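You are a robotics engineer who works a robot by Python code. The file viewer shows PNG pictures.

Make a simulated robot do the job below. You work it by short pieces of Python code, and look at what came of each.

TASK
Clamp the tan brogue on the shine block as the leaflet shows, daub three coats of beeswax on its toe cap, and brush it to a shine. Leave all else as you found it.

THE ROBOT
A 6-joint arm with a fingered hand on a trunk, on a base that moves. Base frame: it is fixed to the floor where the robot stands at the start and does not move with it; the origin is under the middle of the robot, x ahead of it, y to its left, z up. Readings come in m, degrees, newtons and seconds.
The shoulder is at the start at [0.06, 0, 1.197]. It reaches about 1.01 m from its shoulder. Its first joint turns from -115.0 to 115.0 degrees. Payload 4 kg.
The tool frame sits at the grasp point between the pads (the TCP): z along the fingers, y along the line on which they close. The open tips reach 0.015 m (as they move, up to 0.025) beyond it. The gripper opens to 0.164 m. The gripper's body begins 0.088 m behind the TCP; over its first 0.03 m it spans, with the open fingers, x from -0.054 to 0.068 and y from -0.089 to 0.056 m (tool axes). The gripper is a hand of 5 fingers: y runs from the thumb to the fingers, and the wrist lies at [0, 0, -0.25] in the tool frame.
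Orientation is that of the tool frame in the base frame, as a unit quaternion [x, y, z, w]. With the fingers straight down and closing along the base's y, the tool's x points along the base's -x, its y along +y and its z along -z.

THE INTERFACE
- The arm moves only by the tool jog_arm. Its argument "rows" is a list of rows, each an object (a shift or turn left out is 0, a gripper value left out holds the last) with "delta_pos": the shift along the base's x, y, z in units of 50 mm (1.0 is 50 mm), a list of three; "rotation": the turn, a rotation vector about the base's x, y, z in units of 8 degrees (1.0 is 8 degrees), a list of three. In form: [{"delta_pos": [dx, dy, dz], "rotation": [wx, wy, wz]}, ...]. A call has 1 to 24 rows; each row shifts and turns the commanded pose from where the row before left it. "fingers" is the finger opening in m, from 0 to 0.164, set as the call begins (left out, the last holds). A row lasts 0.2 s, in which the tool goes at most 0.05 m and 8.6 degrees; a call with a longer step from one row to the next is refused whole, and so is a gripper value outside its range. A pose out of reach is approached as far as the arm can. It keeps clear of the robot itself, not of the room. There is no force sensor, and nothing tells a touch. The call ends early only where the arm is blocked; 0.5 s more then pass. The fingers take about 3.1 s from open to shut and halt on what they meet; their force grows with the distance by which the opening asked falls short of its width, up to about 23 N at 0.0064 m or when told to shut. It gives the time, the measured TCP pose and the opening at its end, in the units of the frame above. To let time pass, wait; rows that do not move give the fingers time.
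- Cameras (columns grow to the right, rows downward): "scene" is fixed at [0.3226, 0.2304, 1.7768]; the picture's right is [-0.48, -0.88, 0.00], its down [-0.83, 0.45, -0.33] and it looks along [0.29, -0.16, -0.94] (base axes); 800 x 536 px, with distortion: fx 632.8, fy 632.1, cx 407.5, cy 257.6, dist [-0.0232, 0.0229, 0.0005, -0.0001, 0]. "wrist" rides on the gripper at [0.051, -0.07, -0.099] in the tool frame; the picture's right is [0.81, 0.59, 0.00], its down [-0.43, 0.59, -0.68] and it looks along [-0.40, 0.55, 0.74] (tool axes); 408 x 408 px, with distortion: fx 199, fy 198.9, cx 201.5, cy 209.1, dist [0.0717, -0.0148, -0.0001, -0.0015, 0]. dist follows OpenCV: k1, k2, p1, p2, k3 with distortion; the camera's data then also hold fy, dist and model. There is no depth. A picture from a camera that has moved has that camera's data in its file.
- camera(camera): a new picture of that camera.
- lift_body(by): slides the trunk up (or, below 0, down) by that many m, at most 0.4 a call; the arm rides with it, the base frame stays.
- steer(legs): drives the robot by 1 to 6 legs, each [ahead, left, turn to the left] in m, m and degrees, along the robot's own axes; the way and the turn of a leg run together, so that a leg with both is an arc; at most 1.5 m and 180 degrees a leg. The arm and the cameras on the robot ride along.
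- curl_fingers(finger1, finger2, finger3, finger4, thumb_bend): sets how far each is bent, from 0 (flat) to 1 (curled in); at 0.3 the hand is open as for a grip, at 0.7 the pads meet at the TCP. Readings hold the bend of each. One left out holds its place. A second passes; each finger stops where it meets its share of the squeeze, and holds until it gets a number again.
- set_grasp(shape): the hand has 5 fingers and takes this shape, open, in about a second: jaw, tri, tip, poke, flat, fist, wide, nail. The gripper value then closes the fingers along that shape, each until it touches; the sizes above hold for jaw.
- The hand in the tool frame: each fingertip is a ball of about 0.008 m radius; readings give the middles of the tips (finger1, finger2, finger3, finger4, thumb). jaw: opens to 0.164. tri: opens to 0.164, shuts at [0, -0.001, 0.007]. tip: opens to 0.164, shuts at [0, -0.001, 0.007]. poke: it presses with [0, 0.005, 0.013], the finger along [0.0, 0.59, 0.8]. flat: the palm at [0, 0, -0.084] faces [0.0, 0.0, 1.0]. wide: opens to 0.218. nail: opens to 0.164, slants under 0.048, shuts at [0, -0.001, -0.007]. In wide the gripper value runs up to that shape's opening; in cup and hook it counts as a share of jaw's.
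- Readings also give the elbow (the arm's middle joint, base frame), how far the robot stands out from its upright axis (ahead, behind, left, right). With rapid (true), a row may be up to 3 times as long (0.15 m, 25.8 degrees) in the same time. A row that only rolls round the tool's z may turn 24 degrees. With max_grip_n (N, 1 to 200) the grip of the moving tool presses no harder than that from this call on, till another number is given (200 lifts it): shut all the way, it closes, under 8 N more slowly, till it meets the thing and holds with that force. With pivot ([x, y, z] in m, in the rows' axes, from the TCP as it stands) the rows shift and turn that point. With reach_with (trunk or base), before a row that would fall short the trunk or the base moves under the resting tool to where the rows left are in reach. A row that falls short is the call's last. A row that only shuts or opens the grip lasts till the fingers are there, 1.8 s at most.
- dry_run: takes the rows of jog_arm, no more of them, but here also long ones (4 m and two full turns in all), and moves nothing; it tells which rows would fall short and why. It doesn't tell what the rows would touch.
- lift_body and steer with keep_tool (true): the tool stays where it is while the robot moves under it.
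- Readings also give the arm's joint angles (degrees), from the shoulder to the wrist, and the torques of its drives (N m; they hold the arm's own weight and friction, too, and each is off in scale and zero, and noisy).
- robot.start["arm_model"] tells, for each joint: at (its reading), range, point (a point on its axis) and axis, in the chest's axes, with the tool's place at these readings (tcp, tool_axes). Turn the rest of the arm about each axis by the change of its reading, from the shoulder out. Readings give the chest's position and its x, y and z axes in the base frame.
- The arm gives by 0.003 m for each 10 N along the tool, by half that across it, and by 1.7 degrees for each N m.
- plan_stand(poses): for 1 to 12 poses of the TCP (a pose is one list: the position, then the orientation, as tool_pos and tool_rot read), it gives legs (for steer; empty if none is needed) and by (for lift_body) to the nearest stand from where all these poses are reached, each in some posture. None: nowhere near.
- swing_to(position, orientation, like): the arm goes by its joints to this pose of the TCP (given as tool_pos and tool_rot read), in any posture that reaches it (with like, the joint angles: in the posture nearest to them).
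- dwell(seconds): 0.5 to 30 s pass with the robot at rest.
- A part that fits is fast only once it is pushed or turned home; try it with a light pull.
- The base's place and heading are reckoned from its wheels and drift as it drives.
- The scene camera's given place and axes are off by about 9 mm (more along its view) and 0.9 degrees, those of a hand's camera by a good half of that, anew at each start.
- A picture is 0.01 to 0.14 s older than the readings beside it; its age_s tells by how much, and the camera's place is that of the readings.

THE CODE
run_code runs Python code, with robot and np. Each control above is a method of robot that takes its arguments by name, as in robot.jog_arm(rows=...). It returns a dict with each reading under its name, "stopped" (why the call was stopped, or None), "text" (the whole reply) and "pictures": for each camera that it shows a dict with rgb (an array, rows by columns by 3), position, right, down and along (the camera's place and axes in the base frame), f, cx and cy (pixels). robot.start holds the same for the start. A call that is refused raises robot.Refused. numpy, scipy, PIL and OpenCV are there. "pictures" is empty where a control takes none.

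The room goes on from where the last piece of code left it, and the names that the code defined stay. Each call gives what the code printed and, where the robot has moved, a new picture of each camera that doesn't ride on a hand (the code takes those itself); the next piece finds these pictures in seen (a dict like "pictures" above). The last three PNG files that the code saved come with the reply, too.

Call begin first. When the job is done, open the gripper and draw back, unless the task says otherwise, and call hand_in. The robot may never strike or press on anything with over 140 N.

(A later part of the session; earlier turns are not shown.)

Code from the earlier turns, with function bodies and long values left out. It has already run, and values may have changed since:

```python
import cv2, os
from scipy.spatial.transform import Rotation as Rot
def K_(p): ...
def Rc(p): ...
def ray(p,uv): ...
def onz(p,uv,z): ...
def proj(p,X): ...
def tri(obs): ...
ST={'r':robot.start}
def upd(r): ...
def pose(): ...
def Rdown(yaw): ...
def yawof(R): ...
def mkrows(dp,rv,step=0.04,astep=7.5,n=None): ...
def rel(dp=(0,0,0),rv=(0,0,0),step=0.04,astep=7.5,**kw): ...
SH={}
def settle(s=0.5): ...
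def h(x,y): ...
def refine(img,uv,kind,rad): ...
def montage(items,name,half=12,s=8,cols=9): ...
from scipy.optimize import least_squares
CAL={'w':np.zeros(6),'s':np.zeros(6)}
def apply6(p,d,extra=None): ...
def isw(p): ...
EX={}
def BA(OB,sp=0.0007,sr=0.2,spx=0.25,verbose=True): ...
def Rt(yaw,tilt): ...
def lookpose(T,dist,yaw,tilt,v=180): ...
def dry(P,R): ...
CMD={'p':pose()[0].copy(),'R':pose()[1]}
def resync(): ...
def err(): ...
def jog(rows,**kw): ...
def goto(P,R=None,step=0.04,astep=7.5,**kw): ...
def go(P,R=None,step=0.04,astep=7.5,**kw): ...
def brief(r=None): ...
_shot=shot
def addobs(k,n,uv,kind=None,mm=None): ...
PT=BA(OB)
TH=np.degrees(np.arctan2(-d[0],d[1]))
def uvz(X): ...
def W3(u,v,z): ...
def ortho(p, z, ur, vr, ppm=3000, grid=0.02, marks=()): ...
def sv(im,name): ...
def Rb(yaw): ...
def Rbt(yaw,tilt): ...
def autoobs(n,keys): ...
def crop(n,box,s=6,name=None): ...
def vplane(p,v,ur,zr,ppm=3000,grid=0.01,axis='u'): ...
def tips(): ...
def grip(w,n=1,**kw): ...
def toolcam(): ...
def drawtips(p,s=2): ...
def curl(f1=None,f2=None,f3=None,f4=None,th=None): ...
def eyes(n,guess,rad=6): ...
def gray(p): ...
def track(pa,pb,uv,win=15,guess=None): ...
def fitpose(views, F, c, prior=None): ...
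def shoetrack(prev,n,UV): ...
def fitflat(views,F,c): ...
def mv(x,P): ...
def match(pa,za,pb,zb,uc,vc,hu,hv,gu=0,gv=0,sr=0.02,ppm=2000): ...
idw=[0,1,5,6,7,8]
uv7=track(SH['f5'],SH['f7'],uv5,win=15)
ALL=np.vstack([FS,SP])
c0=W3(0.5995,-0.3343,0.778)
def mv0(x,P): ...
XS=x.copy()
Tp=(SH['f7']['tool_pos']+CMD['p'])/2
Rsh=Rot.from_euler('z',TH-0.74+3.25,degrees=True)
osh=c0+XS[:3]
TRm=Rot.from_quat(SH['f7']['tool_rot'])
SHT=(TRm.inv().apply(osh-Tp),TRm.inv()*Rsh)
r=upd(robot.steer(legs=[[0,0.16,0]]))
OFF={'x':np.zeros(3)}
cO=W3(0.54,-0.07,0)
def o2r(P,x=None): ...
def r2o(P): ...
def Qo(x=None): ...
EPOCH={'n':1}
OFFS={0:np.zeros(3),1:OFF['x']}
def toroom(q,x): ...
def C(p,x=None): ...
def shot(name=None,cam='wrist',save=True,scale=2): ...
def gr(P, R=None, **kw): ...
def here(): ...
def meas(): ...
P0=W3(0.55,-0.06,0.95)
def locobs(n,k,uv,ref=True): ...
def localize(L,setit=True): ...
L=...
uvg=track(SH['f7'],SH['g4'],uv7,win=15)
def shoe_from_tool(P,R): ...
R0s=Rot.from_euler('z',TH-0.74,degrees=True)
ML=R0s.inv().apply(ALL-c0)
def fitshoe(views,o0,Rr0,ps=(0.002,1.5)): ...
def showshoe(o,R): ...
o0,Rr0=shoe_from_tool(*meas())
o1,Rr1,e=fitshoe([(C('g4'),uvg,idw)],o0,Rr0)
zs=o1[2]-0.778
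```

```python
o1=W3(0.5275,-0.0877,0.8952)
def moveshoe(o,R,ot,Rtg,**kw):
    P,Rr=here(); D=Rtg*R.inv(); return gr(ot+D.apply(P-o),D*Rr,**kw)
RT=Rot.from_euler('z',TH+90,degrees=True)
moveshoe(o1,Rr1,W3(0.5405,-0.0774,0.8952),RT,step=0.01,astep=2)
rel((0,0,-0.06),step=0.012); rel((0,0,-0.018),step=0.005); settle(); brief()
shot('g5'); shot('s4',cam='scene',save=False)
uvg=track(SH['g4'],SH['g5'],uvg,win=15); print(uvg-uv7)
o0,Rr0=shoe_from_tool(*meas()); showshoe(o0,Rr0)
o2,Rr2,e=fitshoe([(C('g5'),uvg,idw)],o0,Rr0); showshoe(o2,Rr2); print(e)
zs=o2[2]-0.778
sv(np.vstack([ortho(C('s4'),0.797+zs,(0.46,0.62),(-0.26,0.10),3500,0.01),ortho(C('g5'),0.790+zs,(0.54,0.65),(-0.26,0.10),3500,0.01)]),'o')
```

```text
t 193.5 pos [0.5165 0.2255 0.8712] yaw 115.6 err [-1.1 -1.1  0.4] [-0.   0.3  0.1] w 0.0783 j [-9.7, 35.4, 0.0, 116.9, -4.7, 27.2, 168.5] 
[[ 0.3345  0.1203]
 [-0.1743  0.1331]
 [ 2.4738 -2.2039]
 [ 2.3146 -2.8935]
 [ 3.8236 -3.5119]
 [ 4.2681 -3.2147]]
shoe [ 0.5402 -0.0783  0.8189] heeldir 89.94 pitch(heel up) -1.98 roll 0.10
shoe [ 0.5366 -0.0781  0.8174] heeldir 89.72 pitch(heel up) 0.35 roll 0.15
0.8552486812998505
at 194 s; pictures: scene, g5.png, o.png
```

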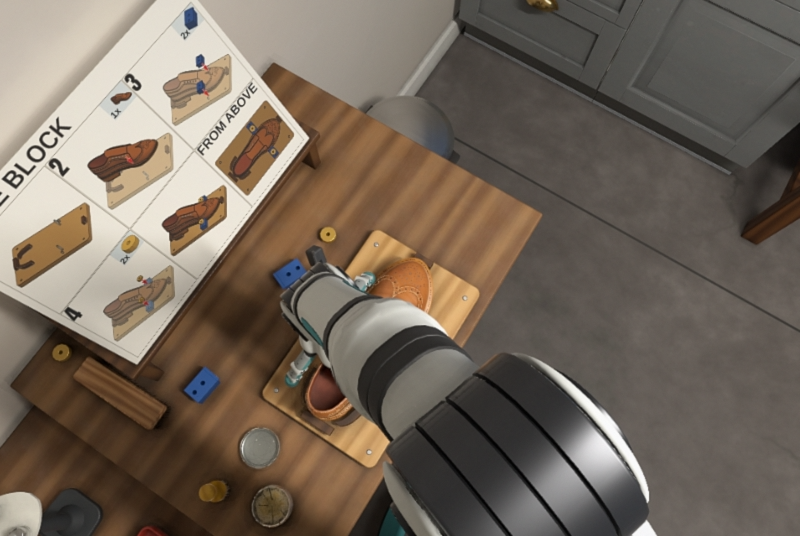

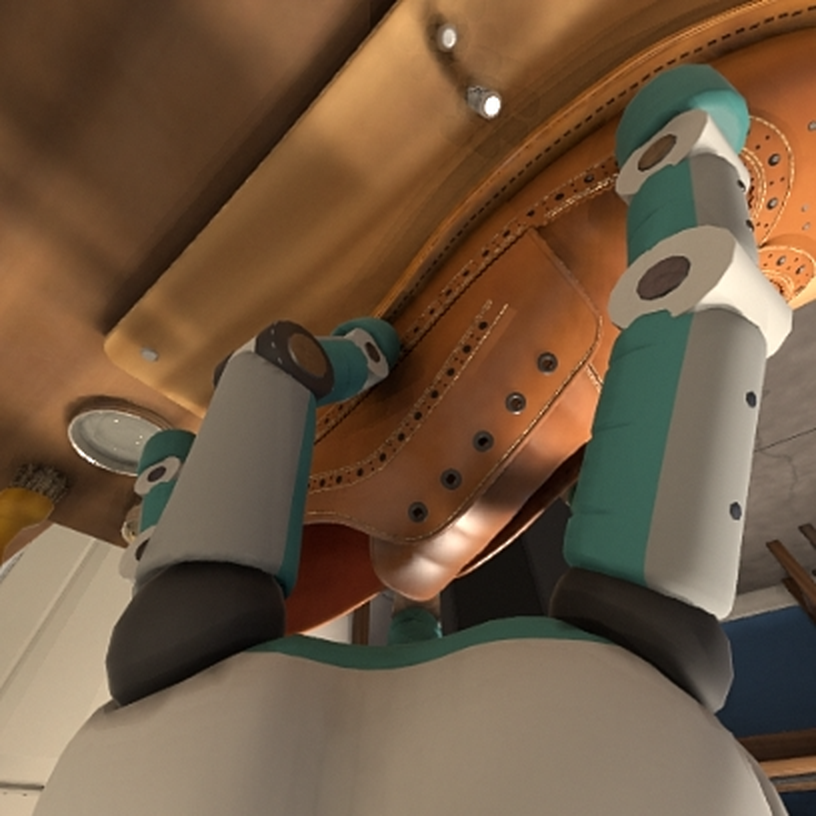

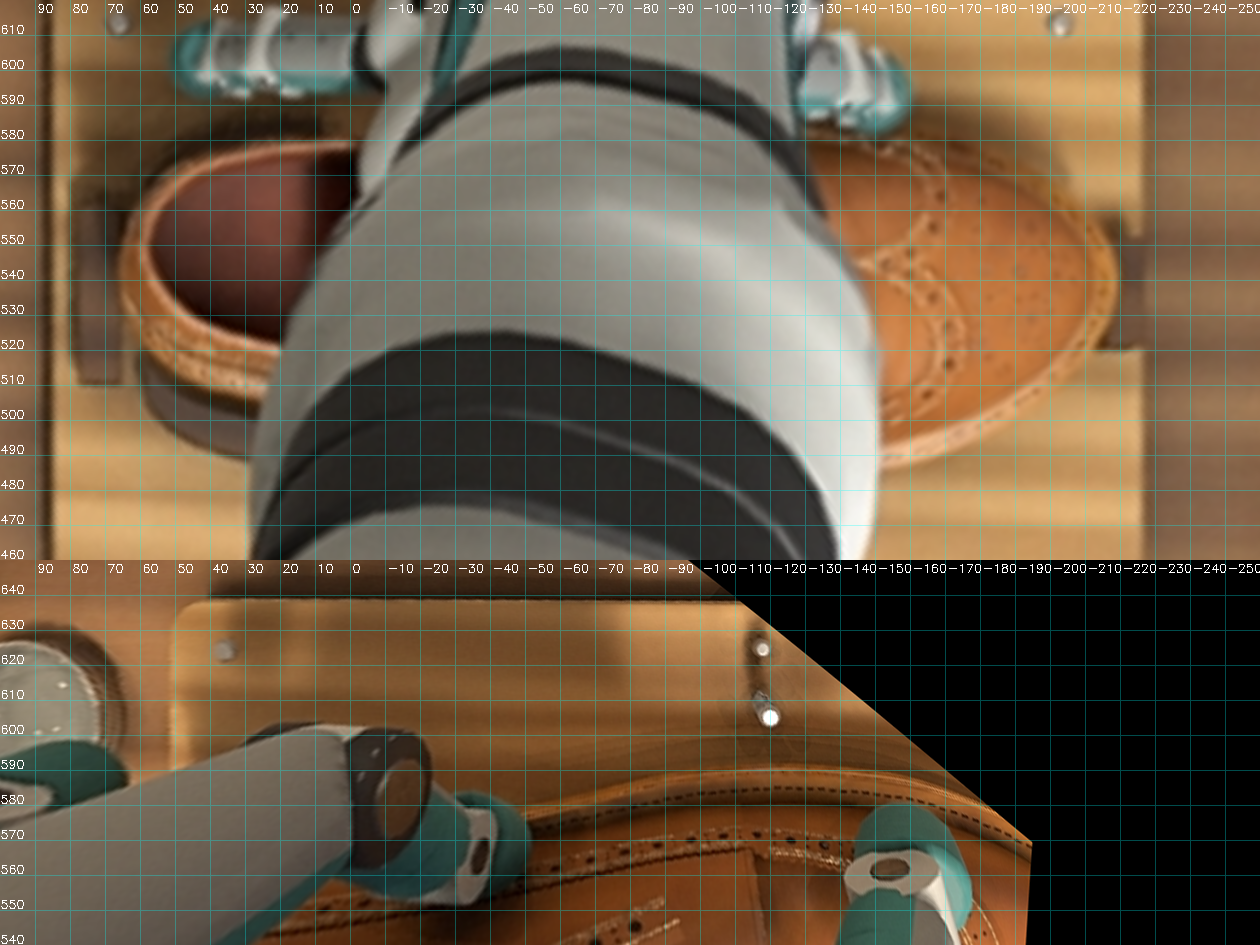

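```python
prev='g5'
rel(W3(-0.0005,-0.0003,0))
for i,dzz in enumerate([0.005,0.005,0.004,0.004,0.002,0.002]):
    rel((0,0,-dzz),step=0.002); n='g6_%d'%i; shot(n,save=False)
    q=track(SH[prev],SH[n],uvg,win=15); o0,Rr0=shoe_from_tool(*meas()); o2,Rr2,e=fitshoe([(C(n),q,idw)],o0,Rr0)
    print(round(CMD['p'][2],4),np.round(err()[0],1),np.round(err()[1],1),(q-uvg).mean(0).round(2),ST['r']['joint torques']); showshoe(o2,Rr2); uvg=q; prev=n
shot('g6')
```

```text
0.8658 [-0.9 -0.4  0.3] [-0.   0.3  0.1] [-0.22 -0.14] [-0.17, -15.44, -1.6, -5.32, 0.08, -0.08, -0.09]
shoe [ 0.5359 -0.0761  0.8133] heeldir 89.66 pitch(heel up) 0.26 roll 0.36
0.8608 [-1.2 -0.3 -1.4] [-0.   0.3  0.1] [ 0.14 -0.08] [-0.67, -16.19, -1.51, -4.86, 0.12, -0.13, -0.06]
shoe [ 0.5357 -0.0769  0.8062] heeldir 89.73 pitch(heel up) 0.50 roll 0.19
0.8568 [-0.4 -1.8 -0.5] [-0.   0.3  0.1] [ 0.08 -0.04] [-0.24, -16.54, -1.54, -4.77, 0.08, -0.12, -0.07]
shoe [ 0.5367 -0.079   0.8018] heeldir 89.90 pitch(heel up) 0.35 roll 0.43
0.8528 [-0.3 -3.6 -0.1] [-0.1  0.2  0.1] [-0.05  0.06] [-0.28, -15.56, -1.3, -4.55, 0.0, -0.05, -0.02]
shoe [ 0.5364 -0.0794  0.7992] heeldir 90.10 pitch(heel up) 0.08 roll 0.61
0.8508 [ 1.1 -3.1  0.9] [-0.2  0.4  0.1] [-0.29  0.05] [-0.53, -15.33, -1.58, -4.81, -0.07, -0.08, -0.04]
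shoe [ 0.5374 -0.0799  0.7983] heeldir 89.68 pitch(heel up) -0.41 roll 0.93
0.8488 [ 2.  -1.9  2.2] [-0.3  0.7  0.1] [ 0.1  -0.34] [-1.08, -13.33, -1.6, -2.62, 0.18, 0.03, 0.02]
shoe [ 0.5382 -0.0796  0.797 ] heeldir 89.59 pitch(heel up) -0.23 roll 1.41
at 200 s; pictures: scene, g6.png
```

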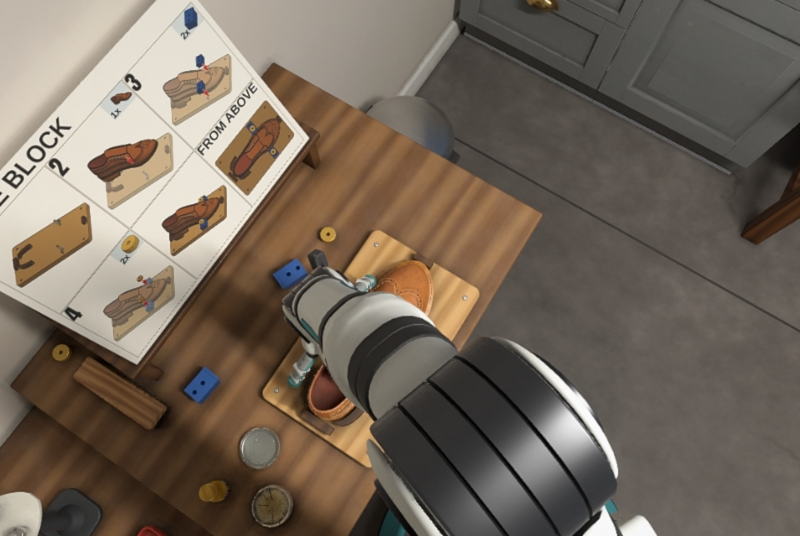

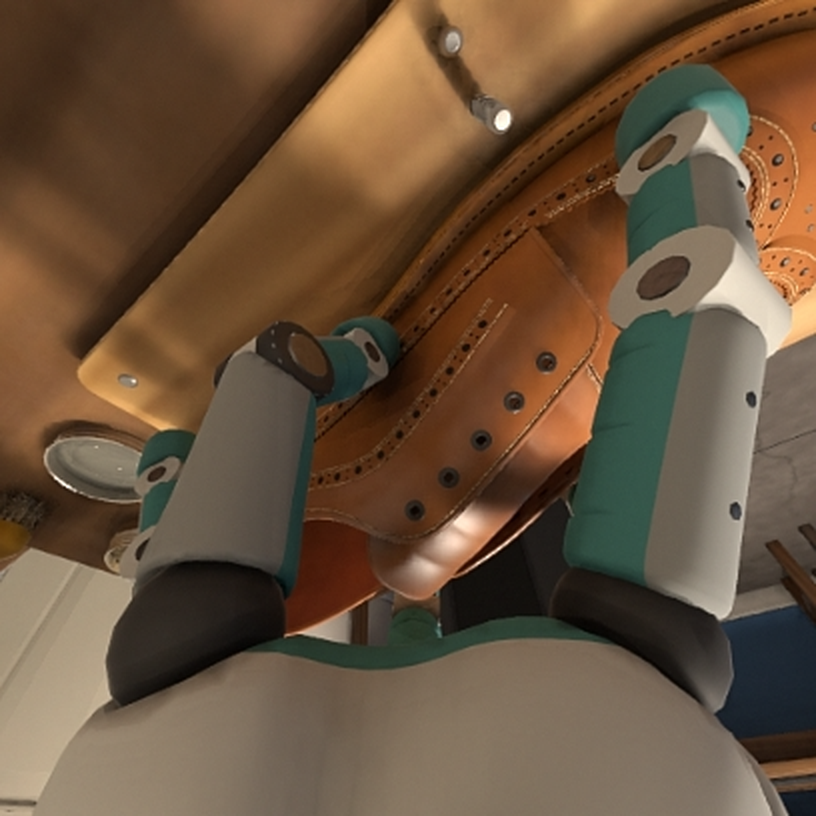

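```python
rel((0,0,0.001)); grip(0.164); settle(); print(tips().round(3).tolist()); shot('g7',save=False)
rel((0,0,0.06),step=0.012); rel((0,0,0.06),step=0.02)
upd(robot.set_grasp(shape='wide'))
gr(W3(0.60,-0.09,1.0),Rb(-234)); brief(); shot('h1')
gr(W3(0.54,-0.03,1.02),Rb(-144)); brief(); shot('h2')
gr(W3(0.47,-0.09,1.0),Rb(-54)); brief(); shot('h3')
```

```text
[[0.108, -0.035, -0.006], [0.053, 0.074, 0.007], [-0.053, 0.073, 0.007], [-0.112, -0.036, -0.01], [0.0, -0.091, 0.007]]
t 209.2 pos [0.5683 0.2068 1.0013] yaw 154.9 err [-1.9 -1.4  1.3] [-0.   0.   0.2] w 0.2177 j [-5.8, 25.5, 0.0, 107.3, 0.0, 47.1, 121.2] 
t 212.5 pos [0.4883 0.2308 1.0203] yaw -115.2 err [-0.4 -1.1  0.3] [-0.2  0.1  0.1] w 0.2177 j [-9.9, 13.8, 0.0, 121.4, -0.1, 44.8, 35.5] 
t 215.8 pos [0.4567 0.1441 0.9991] yaw -25.4 err [ 0.5 -1.6 -0.9] [ 0.  -0.  -0.2] w 0.2177 j [1.7, 11.1, 0.0, 129.0, 0.1, 39.8, -66.1]
at 216 s; pictures: scene, h1.png, h2.png, h3.png
```

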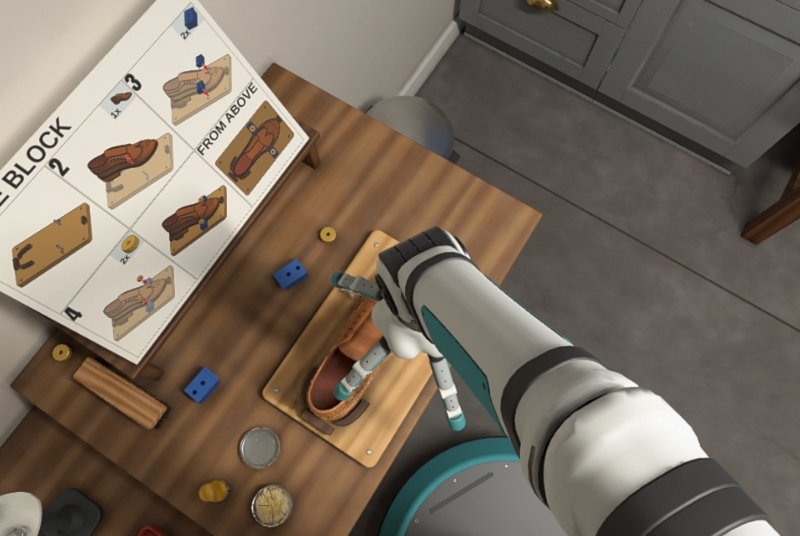

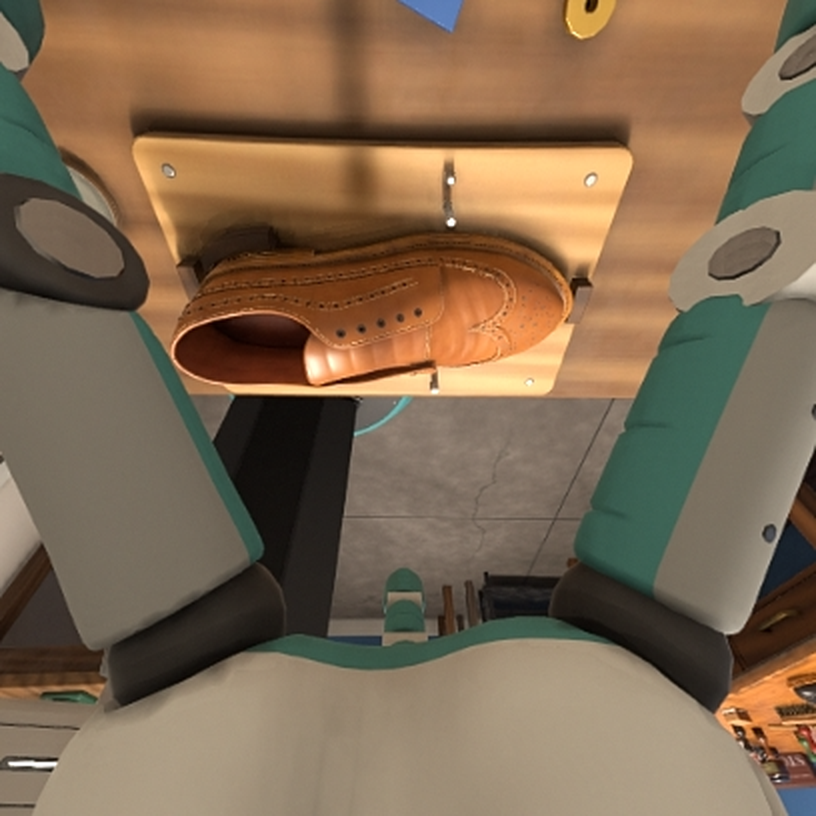

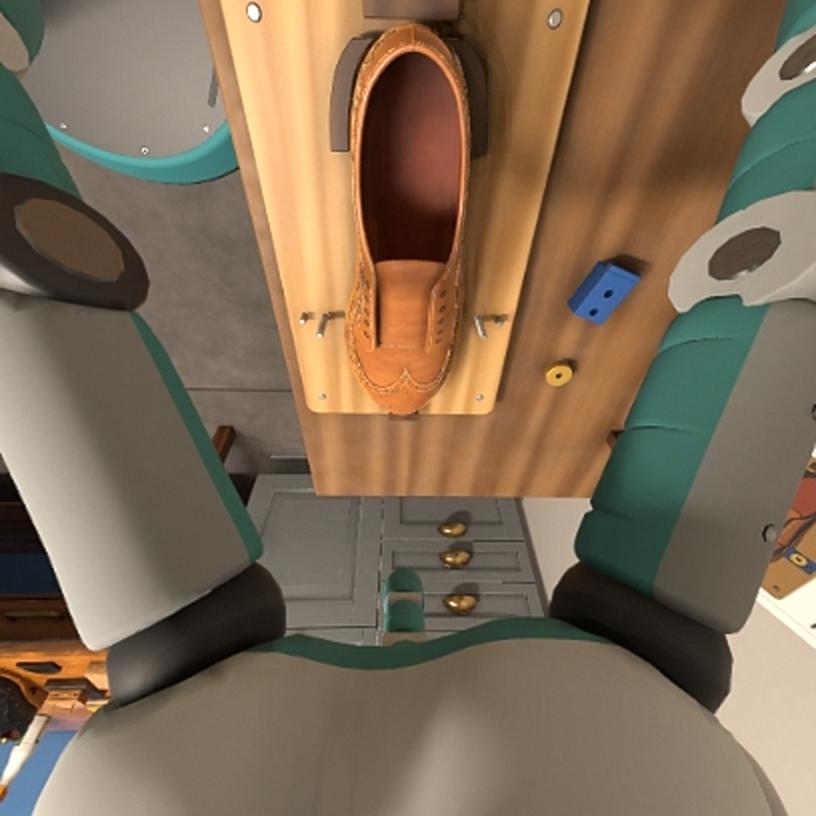

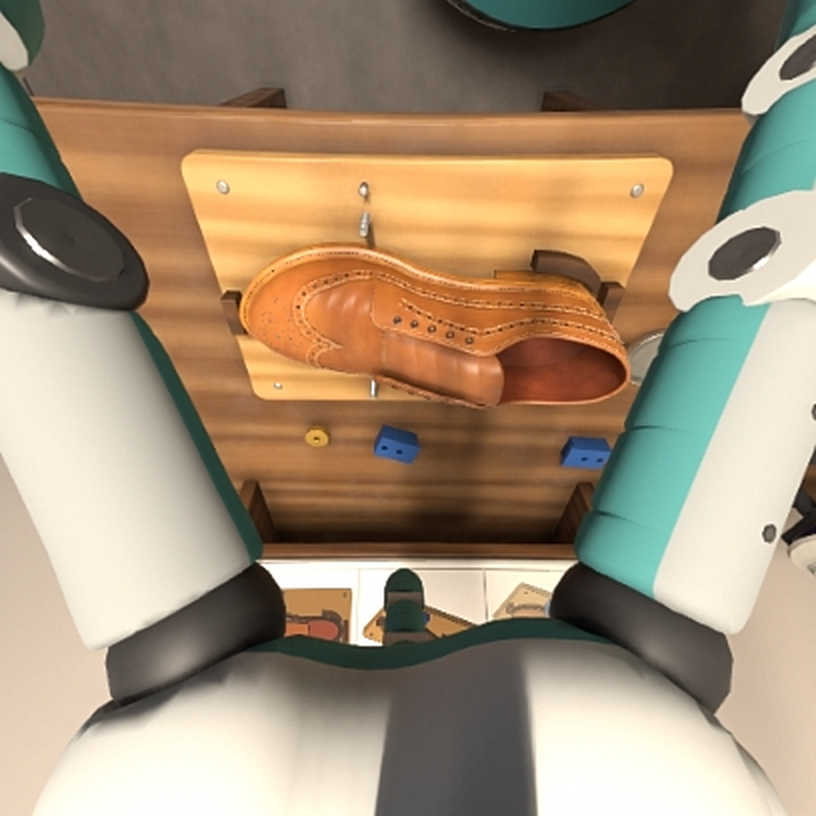

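```python
def autoloc(n,keys): return [locobs(n,k,proj(C(n),PT[k])[0]) for k in keys]
L+=autoloc('h1',['b1','b2','b4'])+autoloc('h2',['b1','b2','b3','b4','nut1','c1a','c1b'])+autoloc('h3',['b1','b2','b3','nut1','c1a','c1b'])
y=localize(L)
EL=R0s.inv().apply(np.array([PT[k] for k in ['eR0','eR2','eR4','eL0','eL2','eL4']])-c0)
vw=[(C('h1'),eyes('h1',[(418,312),(381,323),(341,333)],3.5),[0,1,2]),(C('h3'),eyes('h3',[(398,319),(433,328),(470,340)],3.5),[3,4,5])]
_ML=ML; ML=EL; o3,R3,e=fitshoe(vw,W3(0.5405,-0.0774,0.796),RT,(0.01,5)); ML=_ML; showshoe(o3,R3); print(e)
sv(np.vstack([ortho(C('h1'),0.808,(0.53,0.64),(-0.25,0.10),4000,0.01),ortho(C('h3'),0.808,(0.435,0.545),(-0.25,0.10),4000,0.01)]),'o')
```

```text
off [ 0.2678 -0.8022] -0.14893680682765767 sd [0.3497 0.3605] 0.07398055633550678 res [0.4, 1.0, 1.1, 0.1, 0.3, 1.1, 0.3, 0.9, 0.9, 0.1, 0.2, 2.0, 0.5, 0.5, 1.0, 0.1, 0.3, 0.9, 0.8, 0.5, 0.4, 0.2, 0.5, 1.0, 0.8, 0.6, 0.9, 0.2, 0.4]
shoe [ 0.5402 -0.0779  0.7965] heeldir 89.08 pitch(heel up) 0.15 roll 0.38
0.1523308062716269
at 216 s; pictures: o.png
```

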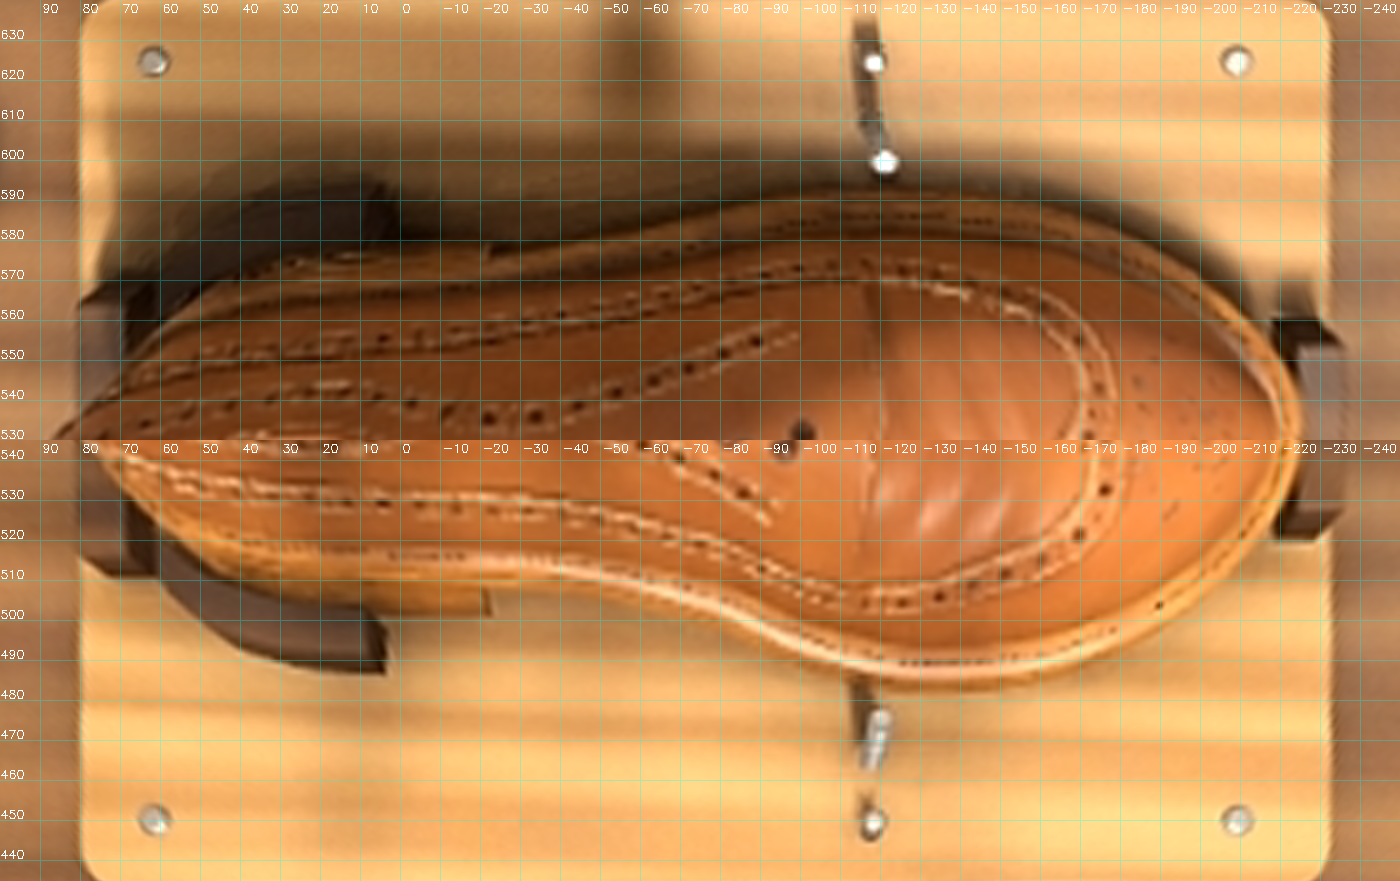

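```python
P,R=lookpose(W3(0.87,-0.08,1.02),0.36,TH-54,-40,v=190); print(uvz(P),uvz(R.apply([0,0,1])),dry(P,R))
```

```text
[ 0.649  -0.0803  1.0798] [ 0.6428  0.0004 -0.766 ] every row is in reach
fingertips at the last pose, as now bent (base frame): [[0.505, 0.262, 1.026], [0.573, 0.347, 1.111], [0.681, 0.279, 1.164], [0.681, 0.154, 1.108], [0.571, 0.14, 1.029]]
at 216 s; pictures: scene
```

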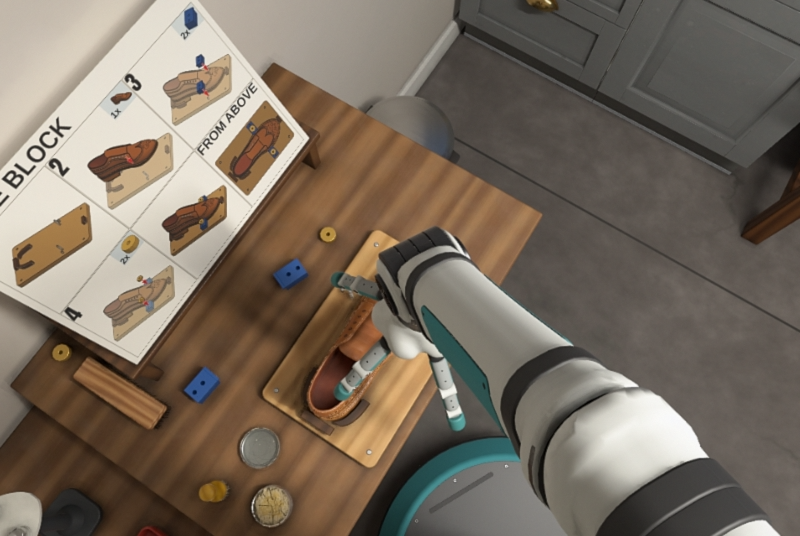

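```python
gr(W3(0.62,-0.08,1.12),R); brief(); p=shot('l1',save=False); sv(cv2.resize(p['rgb'][::-1,::-1].copy(),None,fx=3,fy=3,interpolation=cv2.INTER_CUBIC),'l1')
gr(W3(0.68,-0.15,1.04),R); brief(); p=shot('l2',save=False); sv(cv2.resize(p['rgb'][::-1,::-1].copy(),None,fx=3,fy=3,interpolation=cv2.INTER_CUBIC),'l2')
```

```text
t 218.2 pos [0.5799 0.2228 1.1211] yaw -18.0 err [-3.  -3.2  1.1] [-0.1 -0.1 -0.1] w 0.2177 j [1.4, 1.2, 0.0, 129.7, 56.6, 22.4, -114.0] 
t 219.9 pos [0.6688 0.1935 1.0396] yaw -18.0 err [-0.3  0.2 -0.4] [-0.1 -0.1 -0.1] w 0.2177 j [4.8, 22.4, 0.0, 116.0, 73.7, 21.4, -135.1]
at 220 s; pictures: scene, l1.png, l2.png
```

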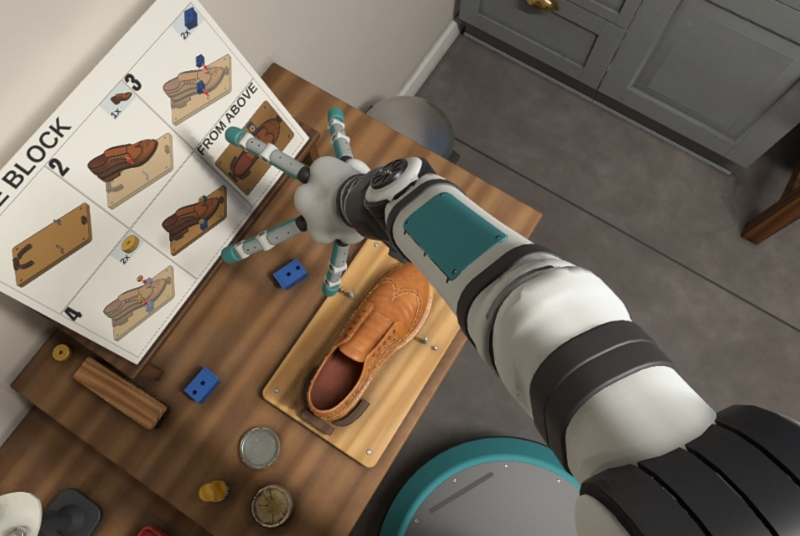

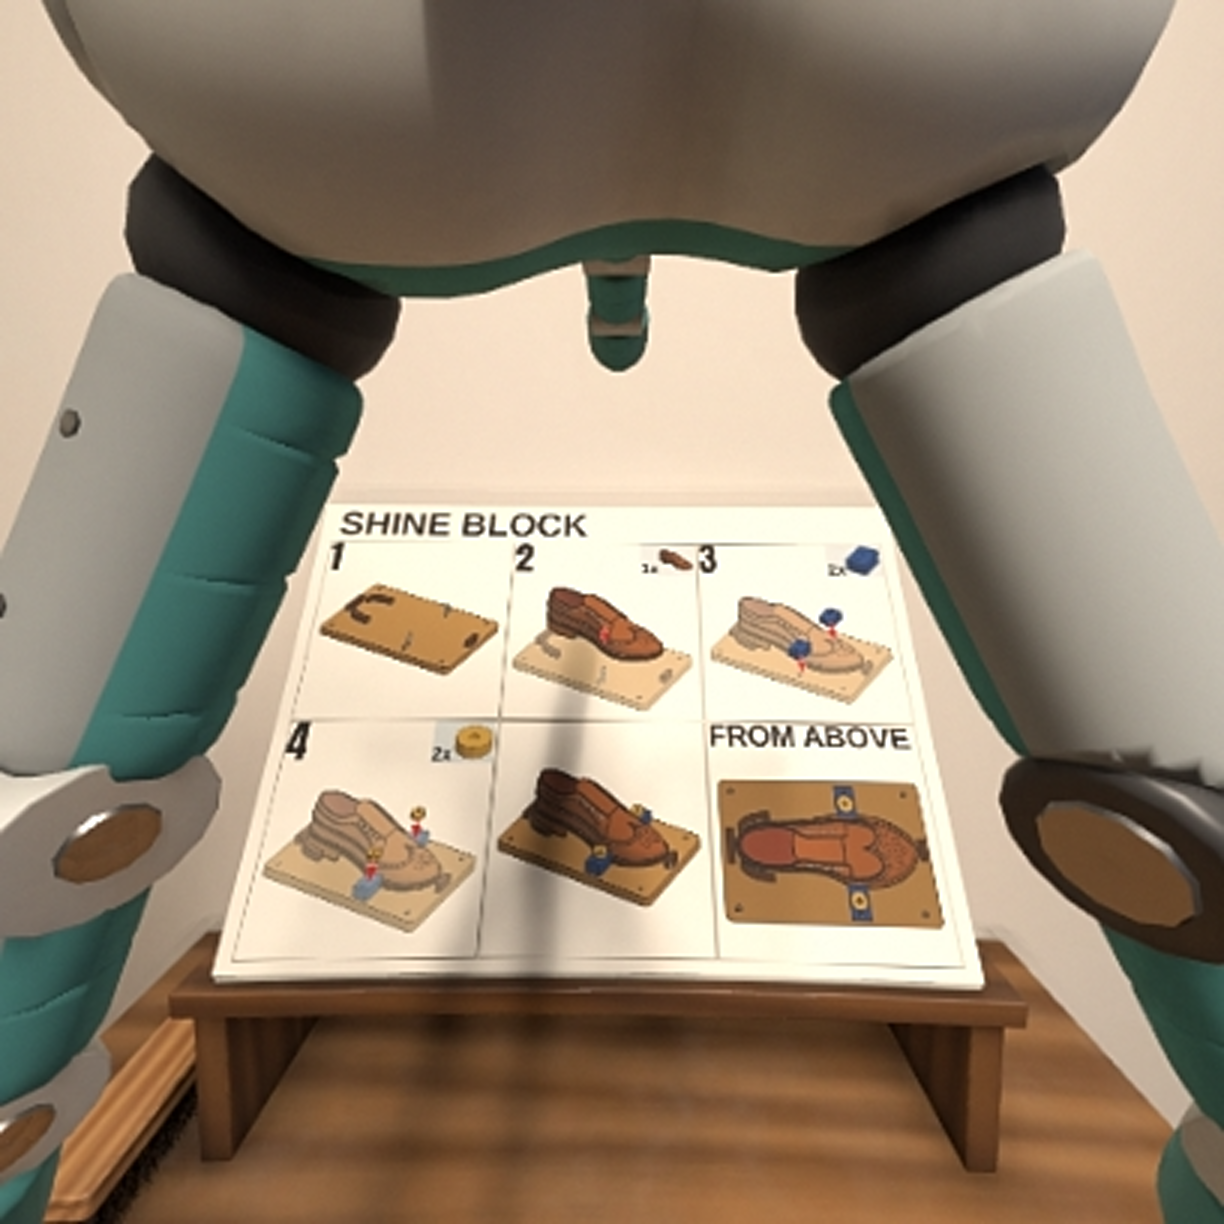

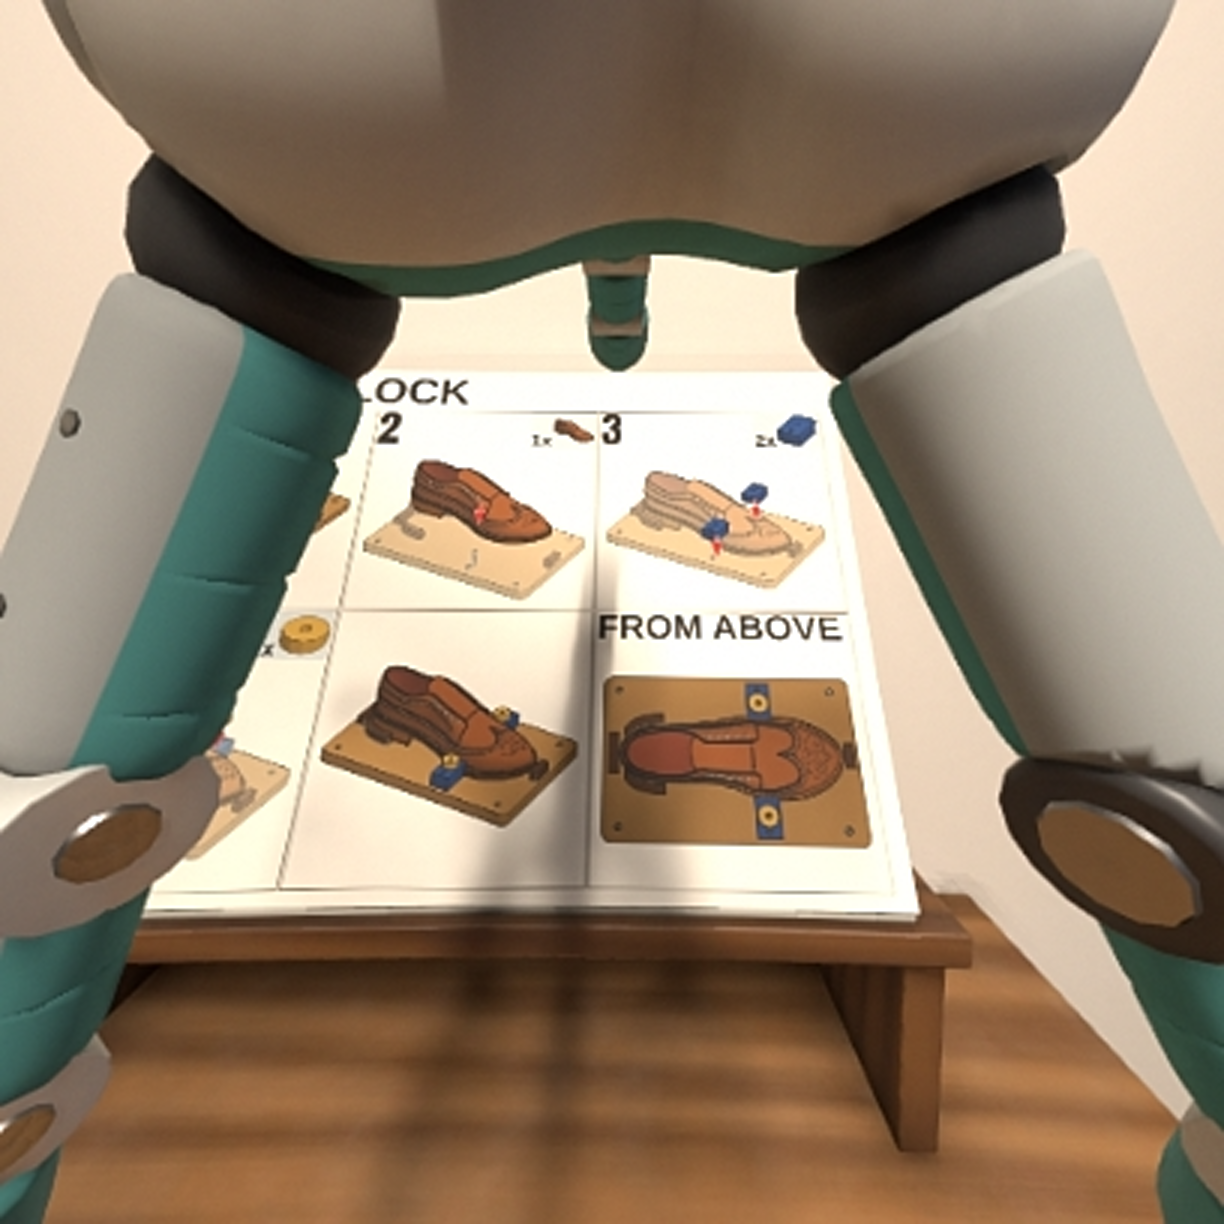

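```python
gr(W3(0.62,-0.10,1.02),Rb(-54)); upd(robot.set_grasp(shape='jaw'))
gr(W3(0.66,-0.09,0.925),Rb(-54),step=0.02); brief(); shot('i1',save=False)
gr(W3(0.675,-0.03,0.915),Rb(-126),step=0.02); brief(); shot('i2',save=False)
gr(W3(0.675,-0.15,0.915),Rb(18),step=0.02); brief(); shot('i3',save=False)
def around(n,X,half=40,s=7):
    uv=proj(C(n),X)[0]; x,y=int(uv[0]),int(uv[1]); return crop(n,(x-half,y-half,x+half,y+half),s)
Xc=W3(0.713,-0.097,0.79)
sv(np.vstack([np.hstack([around(n,Xc) for n in ['i1','i2','i3']]),np.hstack([around(n,Xc) for n in ['b5','c3','b1']])]),'o')
```

```text
t 226.0 pos [0.6235 0.2333 0.9223] yaw -25.4 err [ 0.7 -3.1 -2.7] [-0. -0. -0.] w 0.1635 j [-7.7, 40.7, 0.0, 95.6, 0.1, 43.7, -56.6] 
t 228.8 pos [0.6065 0.2944 0.9159] yaw -97.5 err [-0.7 -1.8  0.9] [-0.2  0.1 -0.1] w 0.1635 j [-14.2, 41.0, 0.0, 96.3, -0.1, 42.7, 22.0] 
t 233.7 pos [0.6664 0.1883 0.9135] yaw 46.4 err [ 1.7 -2.6 -1.5] [-0.   0.1 -0.2] w 0.1635 j [-3.0, 46.4, 0.0, 86.5, 0.1, 47.1, -133.1]
at 234 s; pictures: scene, o.png
```

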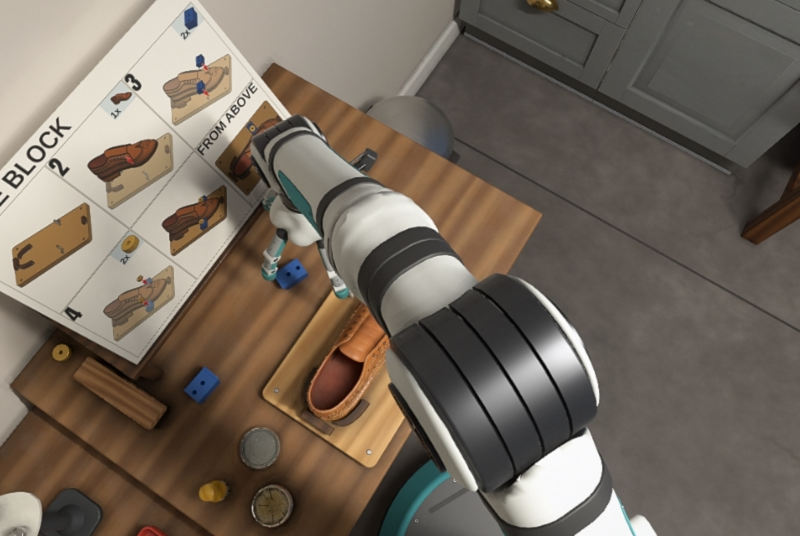

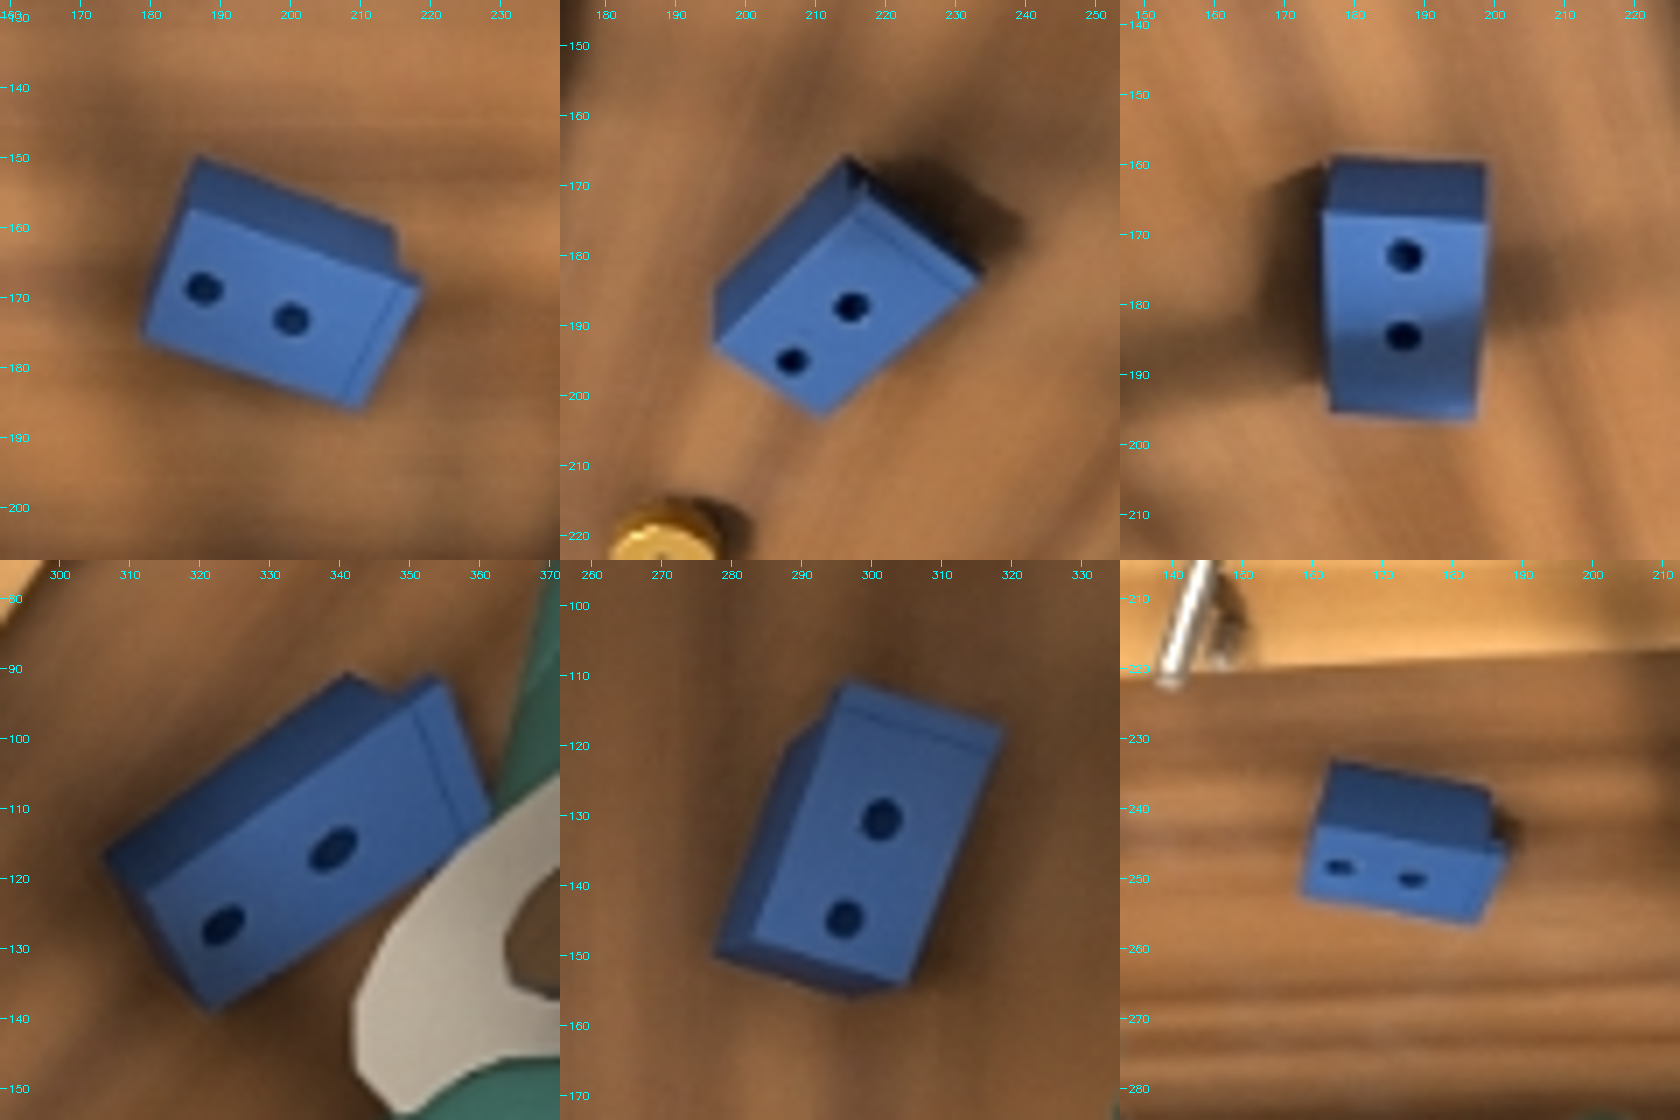

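```python
def holes(p,guess,z,mm=5.5):
    q=C(p); p=SH[p] if isinstance(p,str) else p; out=[]
    for uv in guess:
        X=onz(q,uv,z)[0]; pxmm=199/((X-q['position'])@q['along'])/1000
        out.append(refine(p['rgb'],uv,'darkB',max(3,pxmm*mm)))
    return np.array(out)
for n in ['i1','i2','i3']:
    uv=holes(n,proj(C(n),[PT['c1a'],PT['c1b']]),0.8007); print(n,uvz(onz(C(n),uv,0.8007)).tolist())
sv(np.hstack([ortho(C(n),0.8007,(0.68,0.745),(-0.135,-0.06),7000,0.01) for n in ['i1','i2','i3']]),'o')
q0=C('i3'); uv=holes('i3',proj(q0,[PT['c1a'],PT['c1b']]),0.8007); X0=onz(q0,uv,0.8007).mean(0); c0_=CMD['p'].copy(); r0=pose()[0]
for d in [(1,0),(1,0),(1,0),(0.5,0),(0.5,0),(-1,0),(-1,0),(-1,0),(-1,0),(0,1),(0,1),(0,1),(0,-1),(0,-1),(0,-0.5),(0,-0.5),(0,0)]:
    rel((d[0]/1000,d[1]/1000,0)); p=shot(); uv=holes(p,uv,0.8007); X=onz(q0,uv,0.8007).mean(0)
    print(d,'cmd',((CMD['p']-c0_)*1000).round(1),'seen',((X0-X)*1000).round(2)[:2],'read',((pose()[0]-r0)*1000).round(1),'cam',((C(p)['position']-q0['position'])*1000).round(1))
```

```text
i1 [[0.7077008426353674, -0.11253031807583536, 0.8007], [0.714294943876945, -0.09589211476395948, 0.8007]]
i2 [[0.7068074964244496, -0.11143545032416113, 0.8007], [0.7133393328497272, -0.09466308611818593, 0.8007]]
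i3 [[0.7073312148098269, -0.11032972033204955, 0.8007], [0.7142486948670065, -0.09310331855351849, 0.8007]]
(1, 0) cmd [1. 0. 0.] seen [0.55 0.04] read [-1.4  0.9 -0.2] cam [ 1.5 -0.4 -0.5]
(1, 0) cmd [2. 0. 0.] seen [1.22 0.73] read [ 0.3 -0.1  0.8] cam [ 0.4 -0.9  0. ]
(1, 0) cmd [3. 0. 0.] seen [1.67 0.61] read [ 0.7 -0.1  0.7] cam [ 0.8 -0.9 -0.2]
(0.5, 0) cmd [3.5 0.  0. ] seen [2.15 0.55] read [ 1.1  0.8 -0.1] cam [ 2.3  0.4 -1.2]
(0.5, 0) cmd [4. 0. 0.] seen [3.03 0.43] read [ 2.5  1.9 -0.1] cam [ 3.9 -0.5 -0.8]
(-1, 0) cmd [3. 0. 0.] seen [3.01 0.21] read [ 1.4  0.8 -0.2] cam [ 2.2 -1.3 -1. ]
(-1, 0) cmd [2. 0. 0.] seen [ 2.45 -0.  ] read [ 1.1  1.1 -0.3] cam [ 1.8 -0.9 -1. ]
(-1, 0) cmd [1. 0. 0.] seen [1.31 0.77] read [1.  1.4 1.3] cam [ 2.1  0.1 -0.1]
(-1, 0) cmd [-0.  0.  0.] seen [0.43 1.17] read [-0.7  1.7  2.4] cam [0.4 0.4 0.8]
(0, 1) cmd [-0.  1.  0.] seen [0.3  1.17] read [-0.6  2.7 -1.1] cam [ 0.4  0.9 -0.3]
(0, 1) cmd [-0.  2.  0.] seen [0.47 2.  ] read [-0.4  2.4  1.1] cam [ 0.3  3.9 -0.8]
(0, 1) cmd [-0.  3.  0.] seen [0.61 2.91] read [-0.4  2.4  1. ] cam [ 0.3  3.9 -0.8]
(0, -1) cmd [-0.  2.  0.] seen [0.58 2.71] read [-0.1  1.6  0.2] cam [ 0.6  0.6 -1.4]
(0, -1) cmd [-0.  1.  0.] seen [0.56 1.86] read [-0.7  0.8  0.8] cam [ 0.6 -0.7 -2. ]
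(0, -0.5) cmd [-0.   0.5  0. ] seen [0.59 0.84] read [-0.4  0.1 -0.3] cam [ 0.6 -0.1 -0.7]
(0, -0.5) cmd [-0.  0.  0.] seen [0.6  0.13] read [-0.4  0.1 -0.3] cam [ 0.6 -0.1 -0.7]
(0, 0) cmd [-0.  0.  0.] seen [0.62 0.13] read [-0.4  0.1 -0.3] cam [ 0.6 -0.1 -0.7]
at 242 s; pictures: scene, o.png
```

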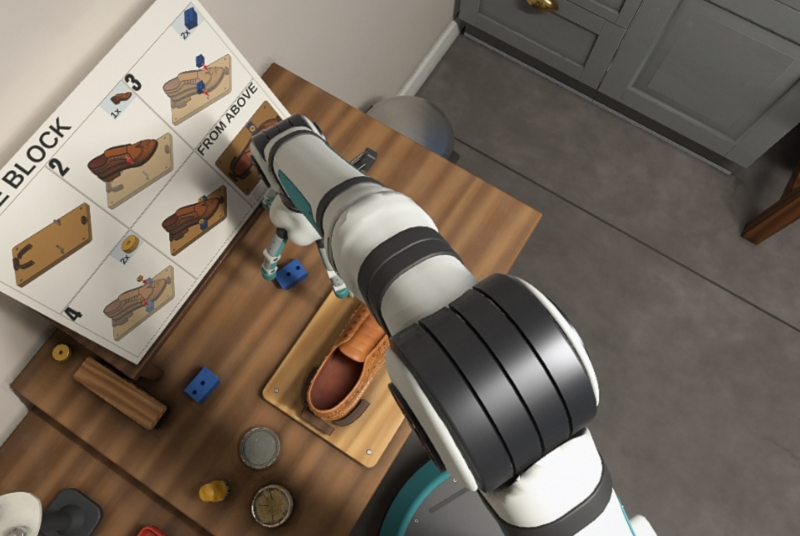

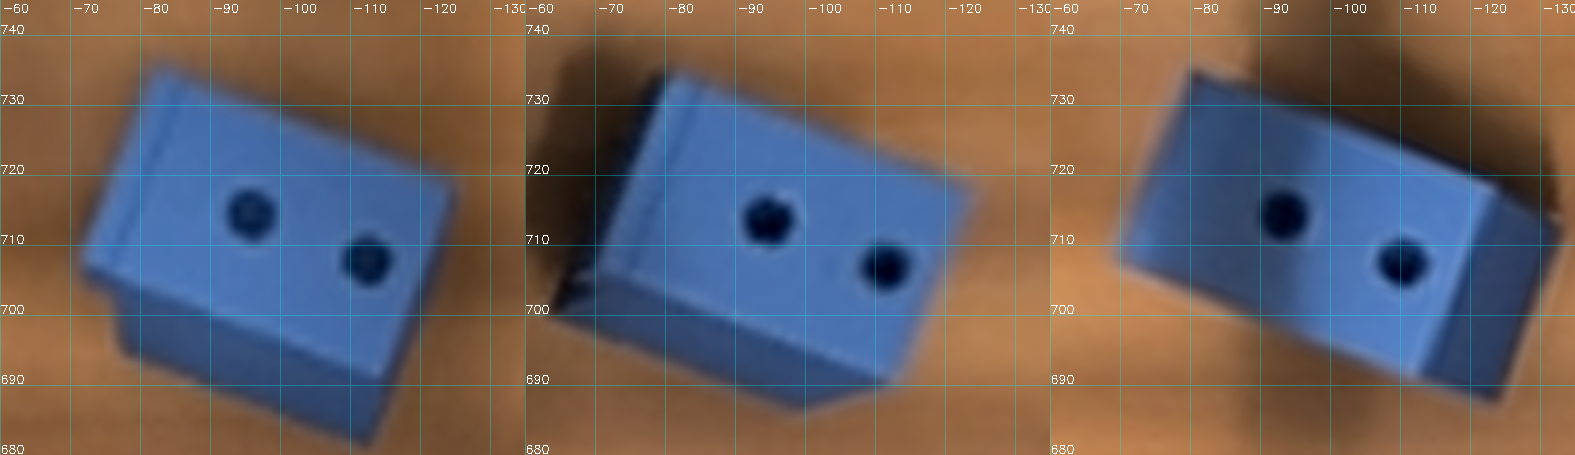

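```python
gr(W3(0.65,-0.10,0.96),Rb(-111.2),step=0.02); brief()
upd(robot.set_grasp(shape='tip'))
for w in [0.05,0.03,0.015,0.0]:
    grip(w); settle(1.0); print(w,ST['r']['width'],ST['r']['bend'],tips().round(4).tolist())
    if w in (0.05,0.03,0.0): sv(drawtips(shot()),'t%d'%(w*1000))
```

```text
t 246.5 pos [0.6201 0.2212 0.9586] yaw -82.6 err [ 1.3 -1.6 -1.4] [-0.2 -0.  -0. ] w 0.1635 j [-6.6, 36.3, 0.0, 96.7, -0.2, 46.8, -0.3] 
0.05 0.0506 [0.0, 0.58, 0.58, 0.0, 0.57] [[0.111, -0.0359, -0.0095], [0.0183, 0.028, 0.0073], [-0.0194, 0.026, 0.0063], [-0.1118, -0.0371, -0.0106], [-0.0001, -0.033, 0.0059]]
0.03 0.0301 [0.0, 0.63, 0.63, 0.0, 0.63] [[0.1117, -0.0361, -0.0088], [0.013, 0.0187, 0.0061], [-0.0127, 0.0177, 0.0058], [-0.1098, -0.0358, -0.0094], [0.0005, -0.0228, 0.0068]]
0.015 0.015 [0.0, 0.66, 0.66, 0.0, 0.66] [[0.1126, -0.0374, -0.0109], [0.0089, 0.0134, 0.0074], [-0.0089, 0.012, 0.0073], [-0.1118, -0.0358, -0.0099], [-0.0005, -0.016, 0.0073]]
0.0 0.0002 [0.19, 0.69, 0.69, 0.17, 0.7] [[0.0974, -0.0326, 0.0025], [0.0063, 0.005, 0.0082], [-0.0058, 0.0039, 0.0081], [-0.1003, -0.0316, 0.0004], [0.0001, -0.0038, 0.0052]]
at 258 s; pictures: scene, t50.png, t30.png, t0.png
```

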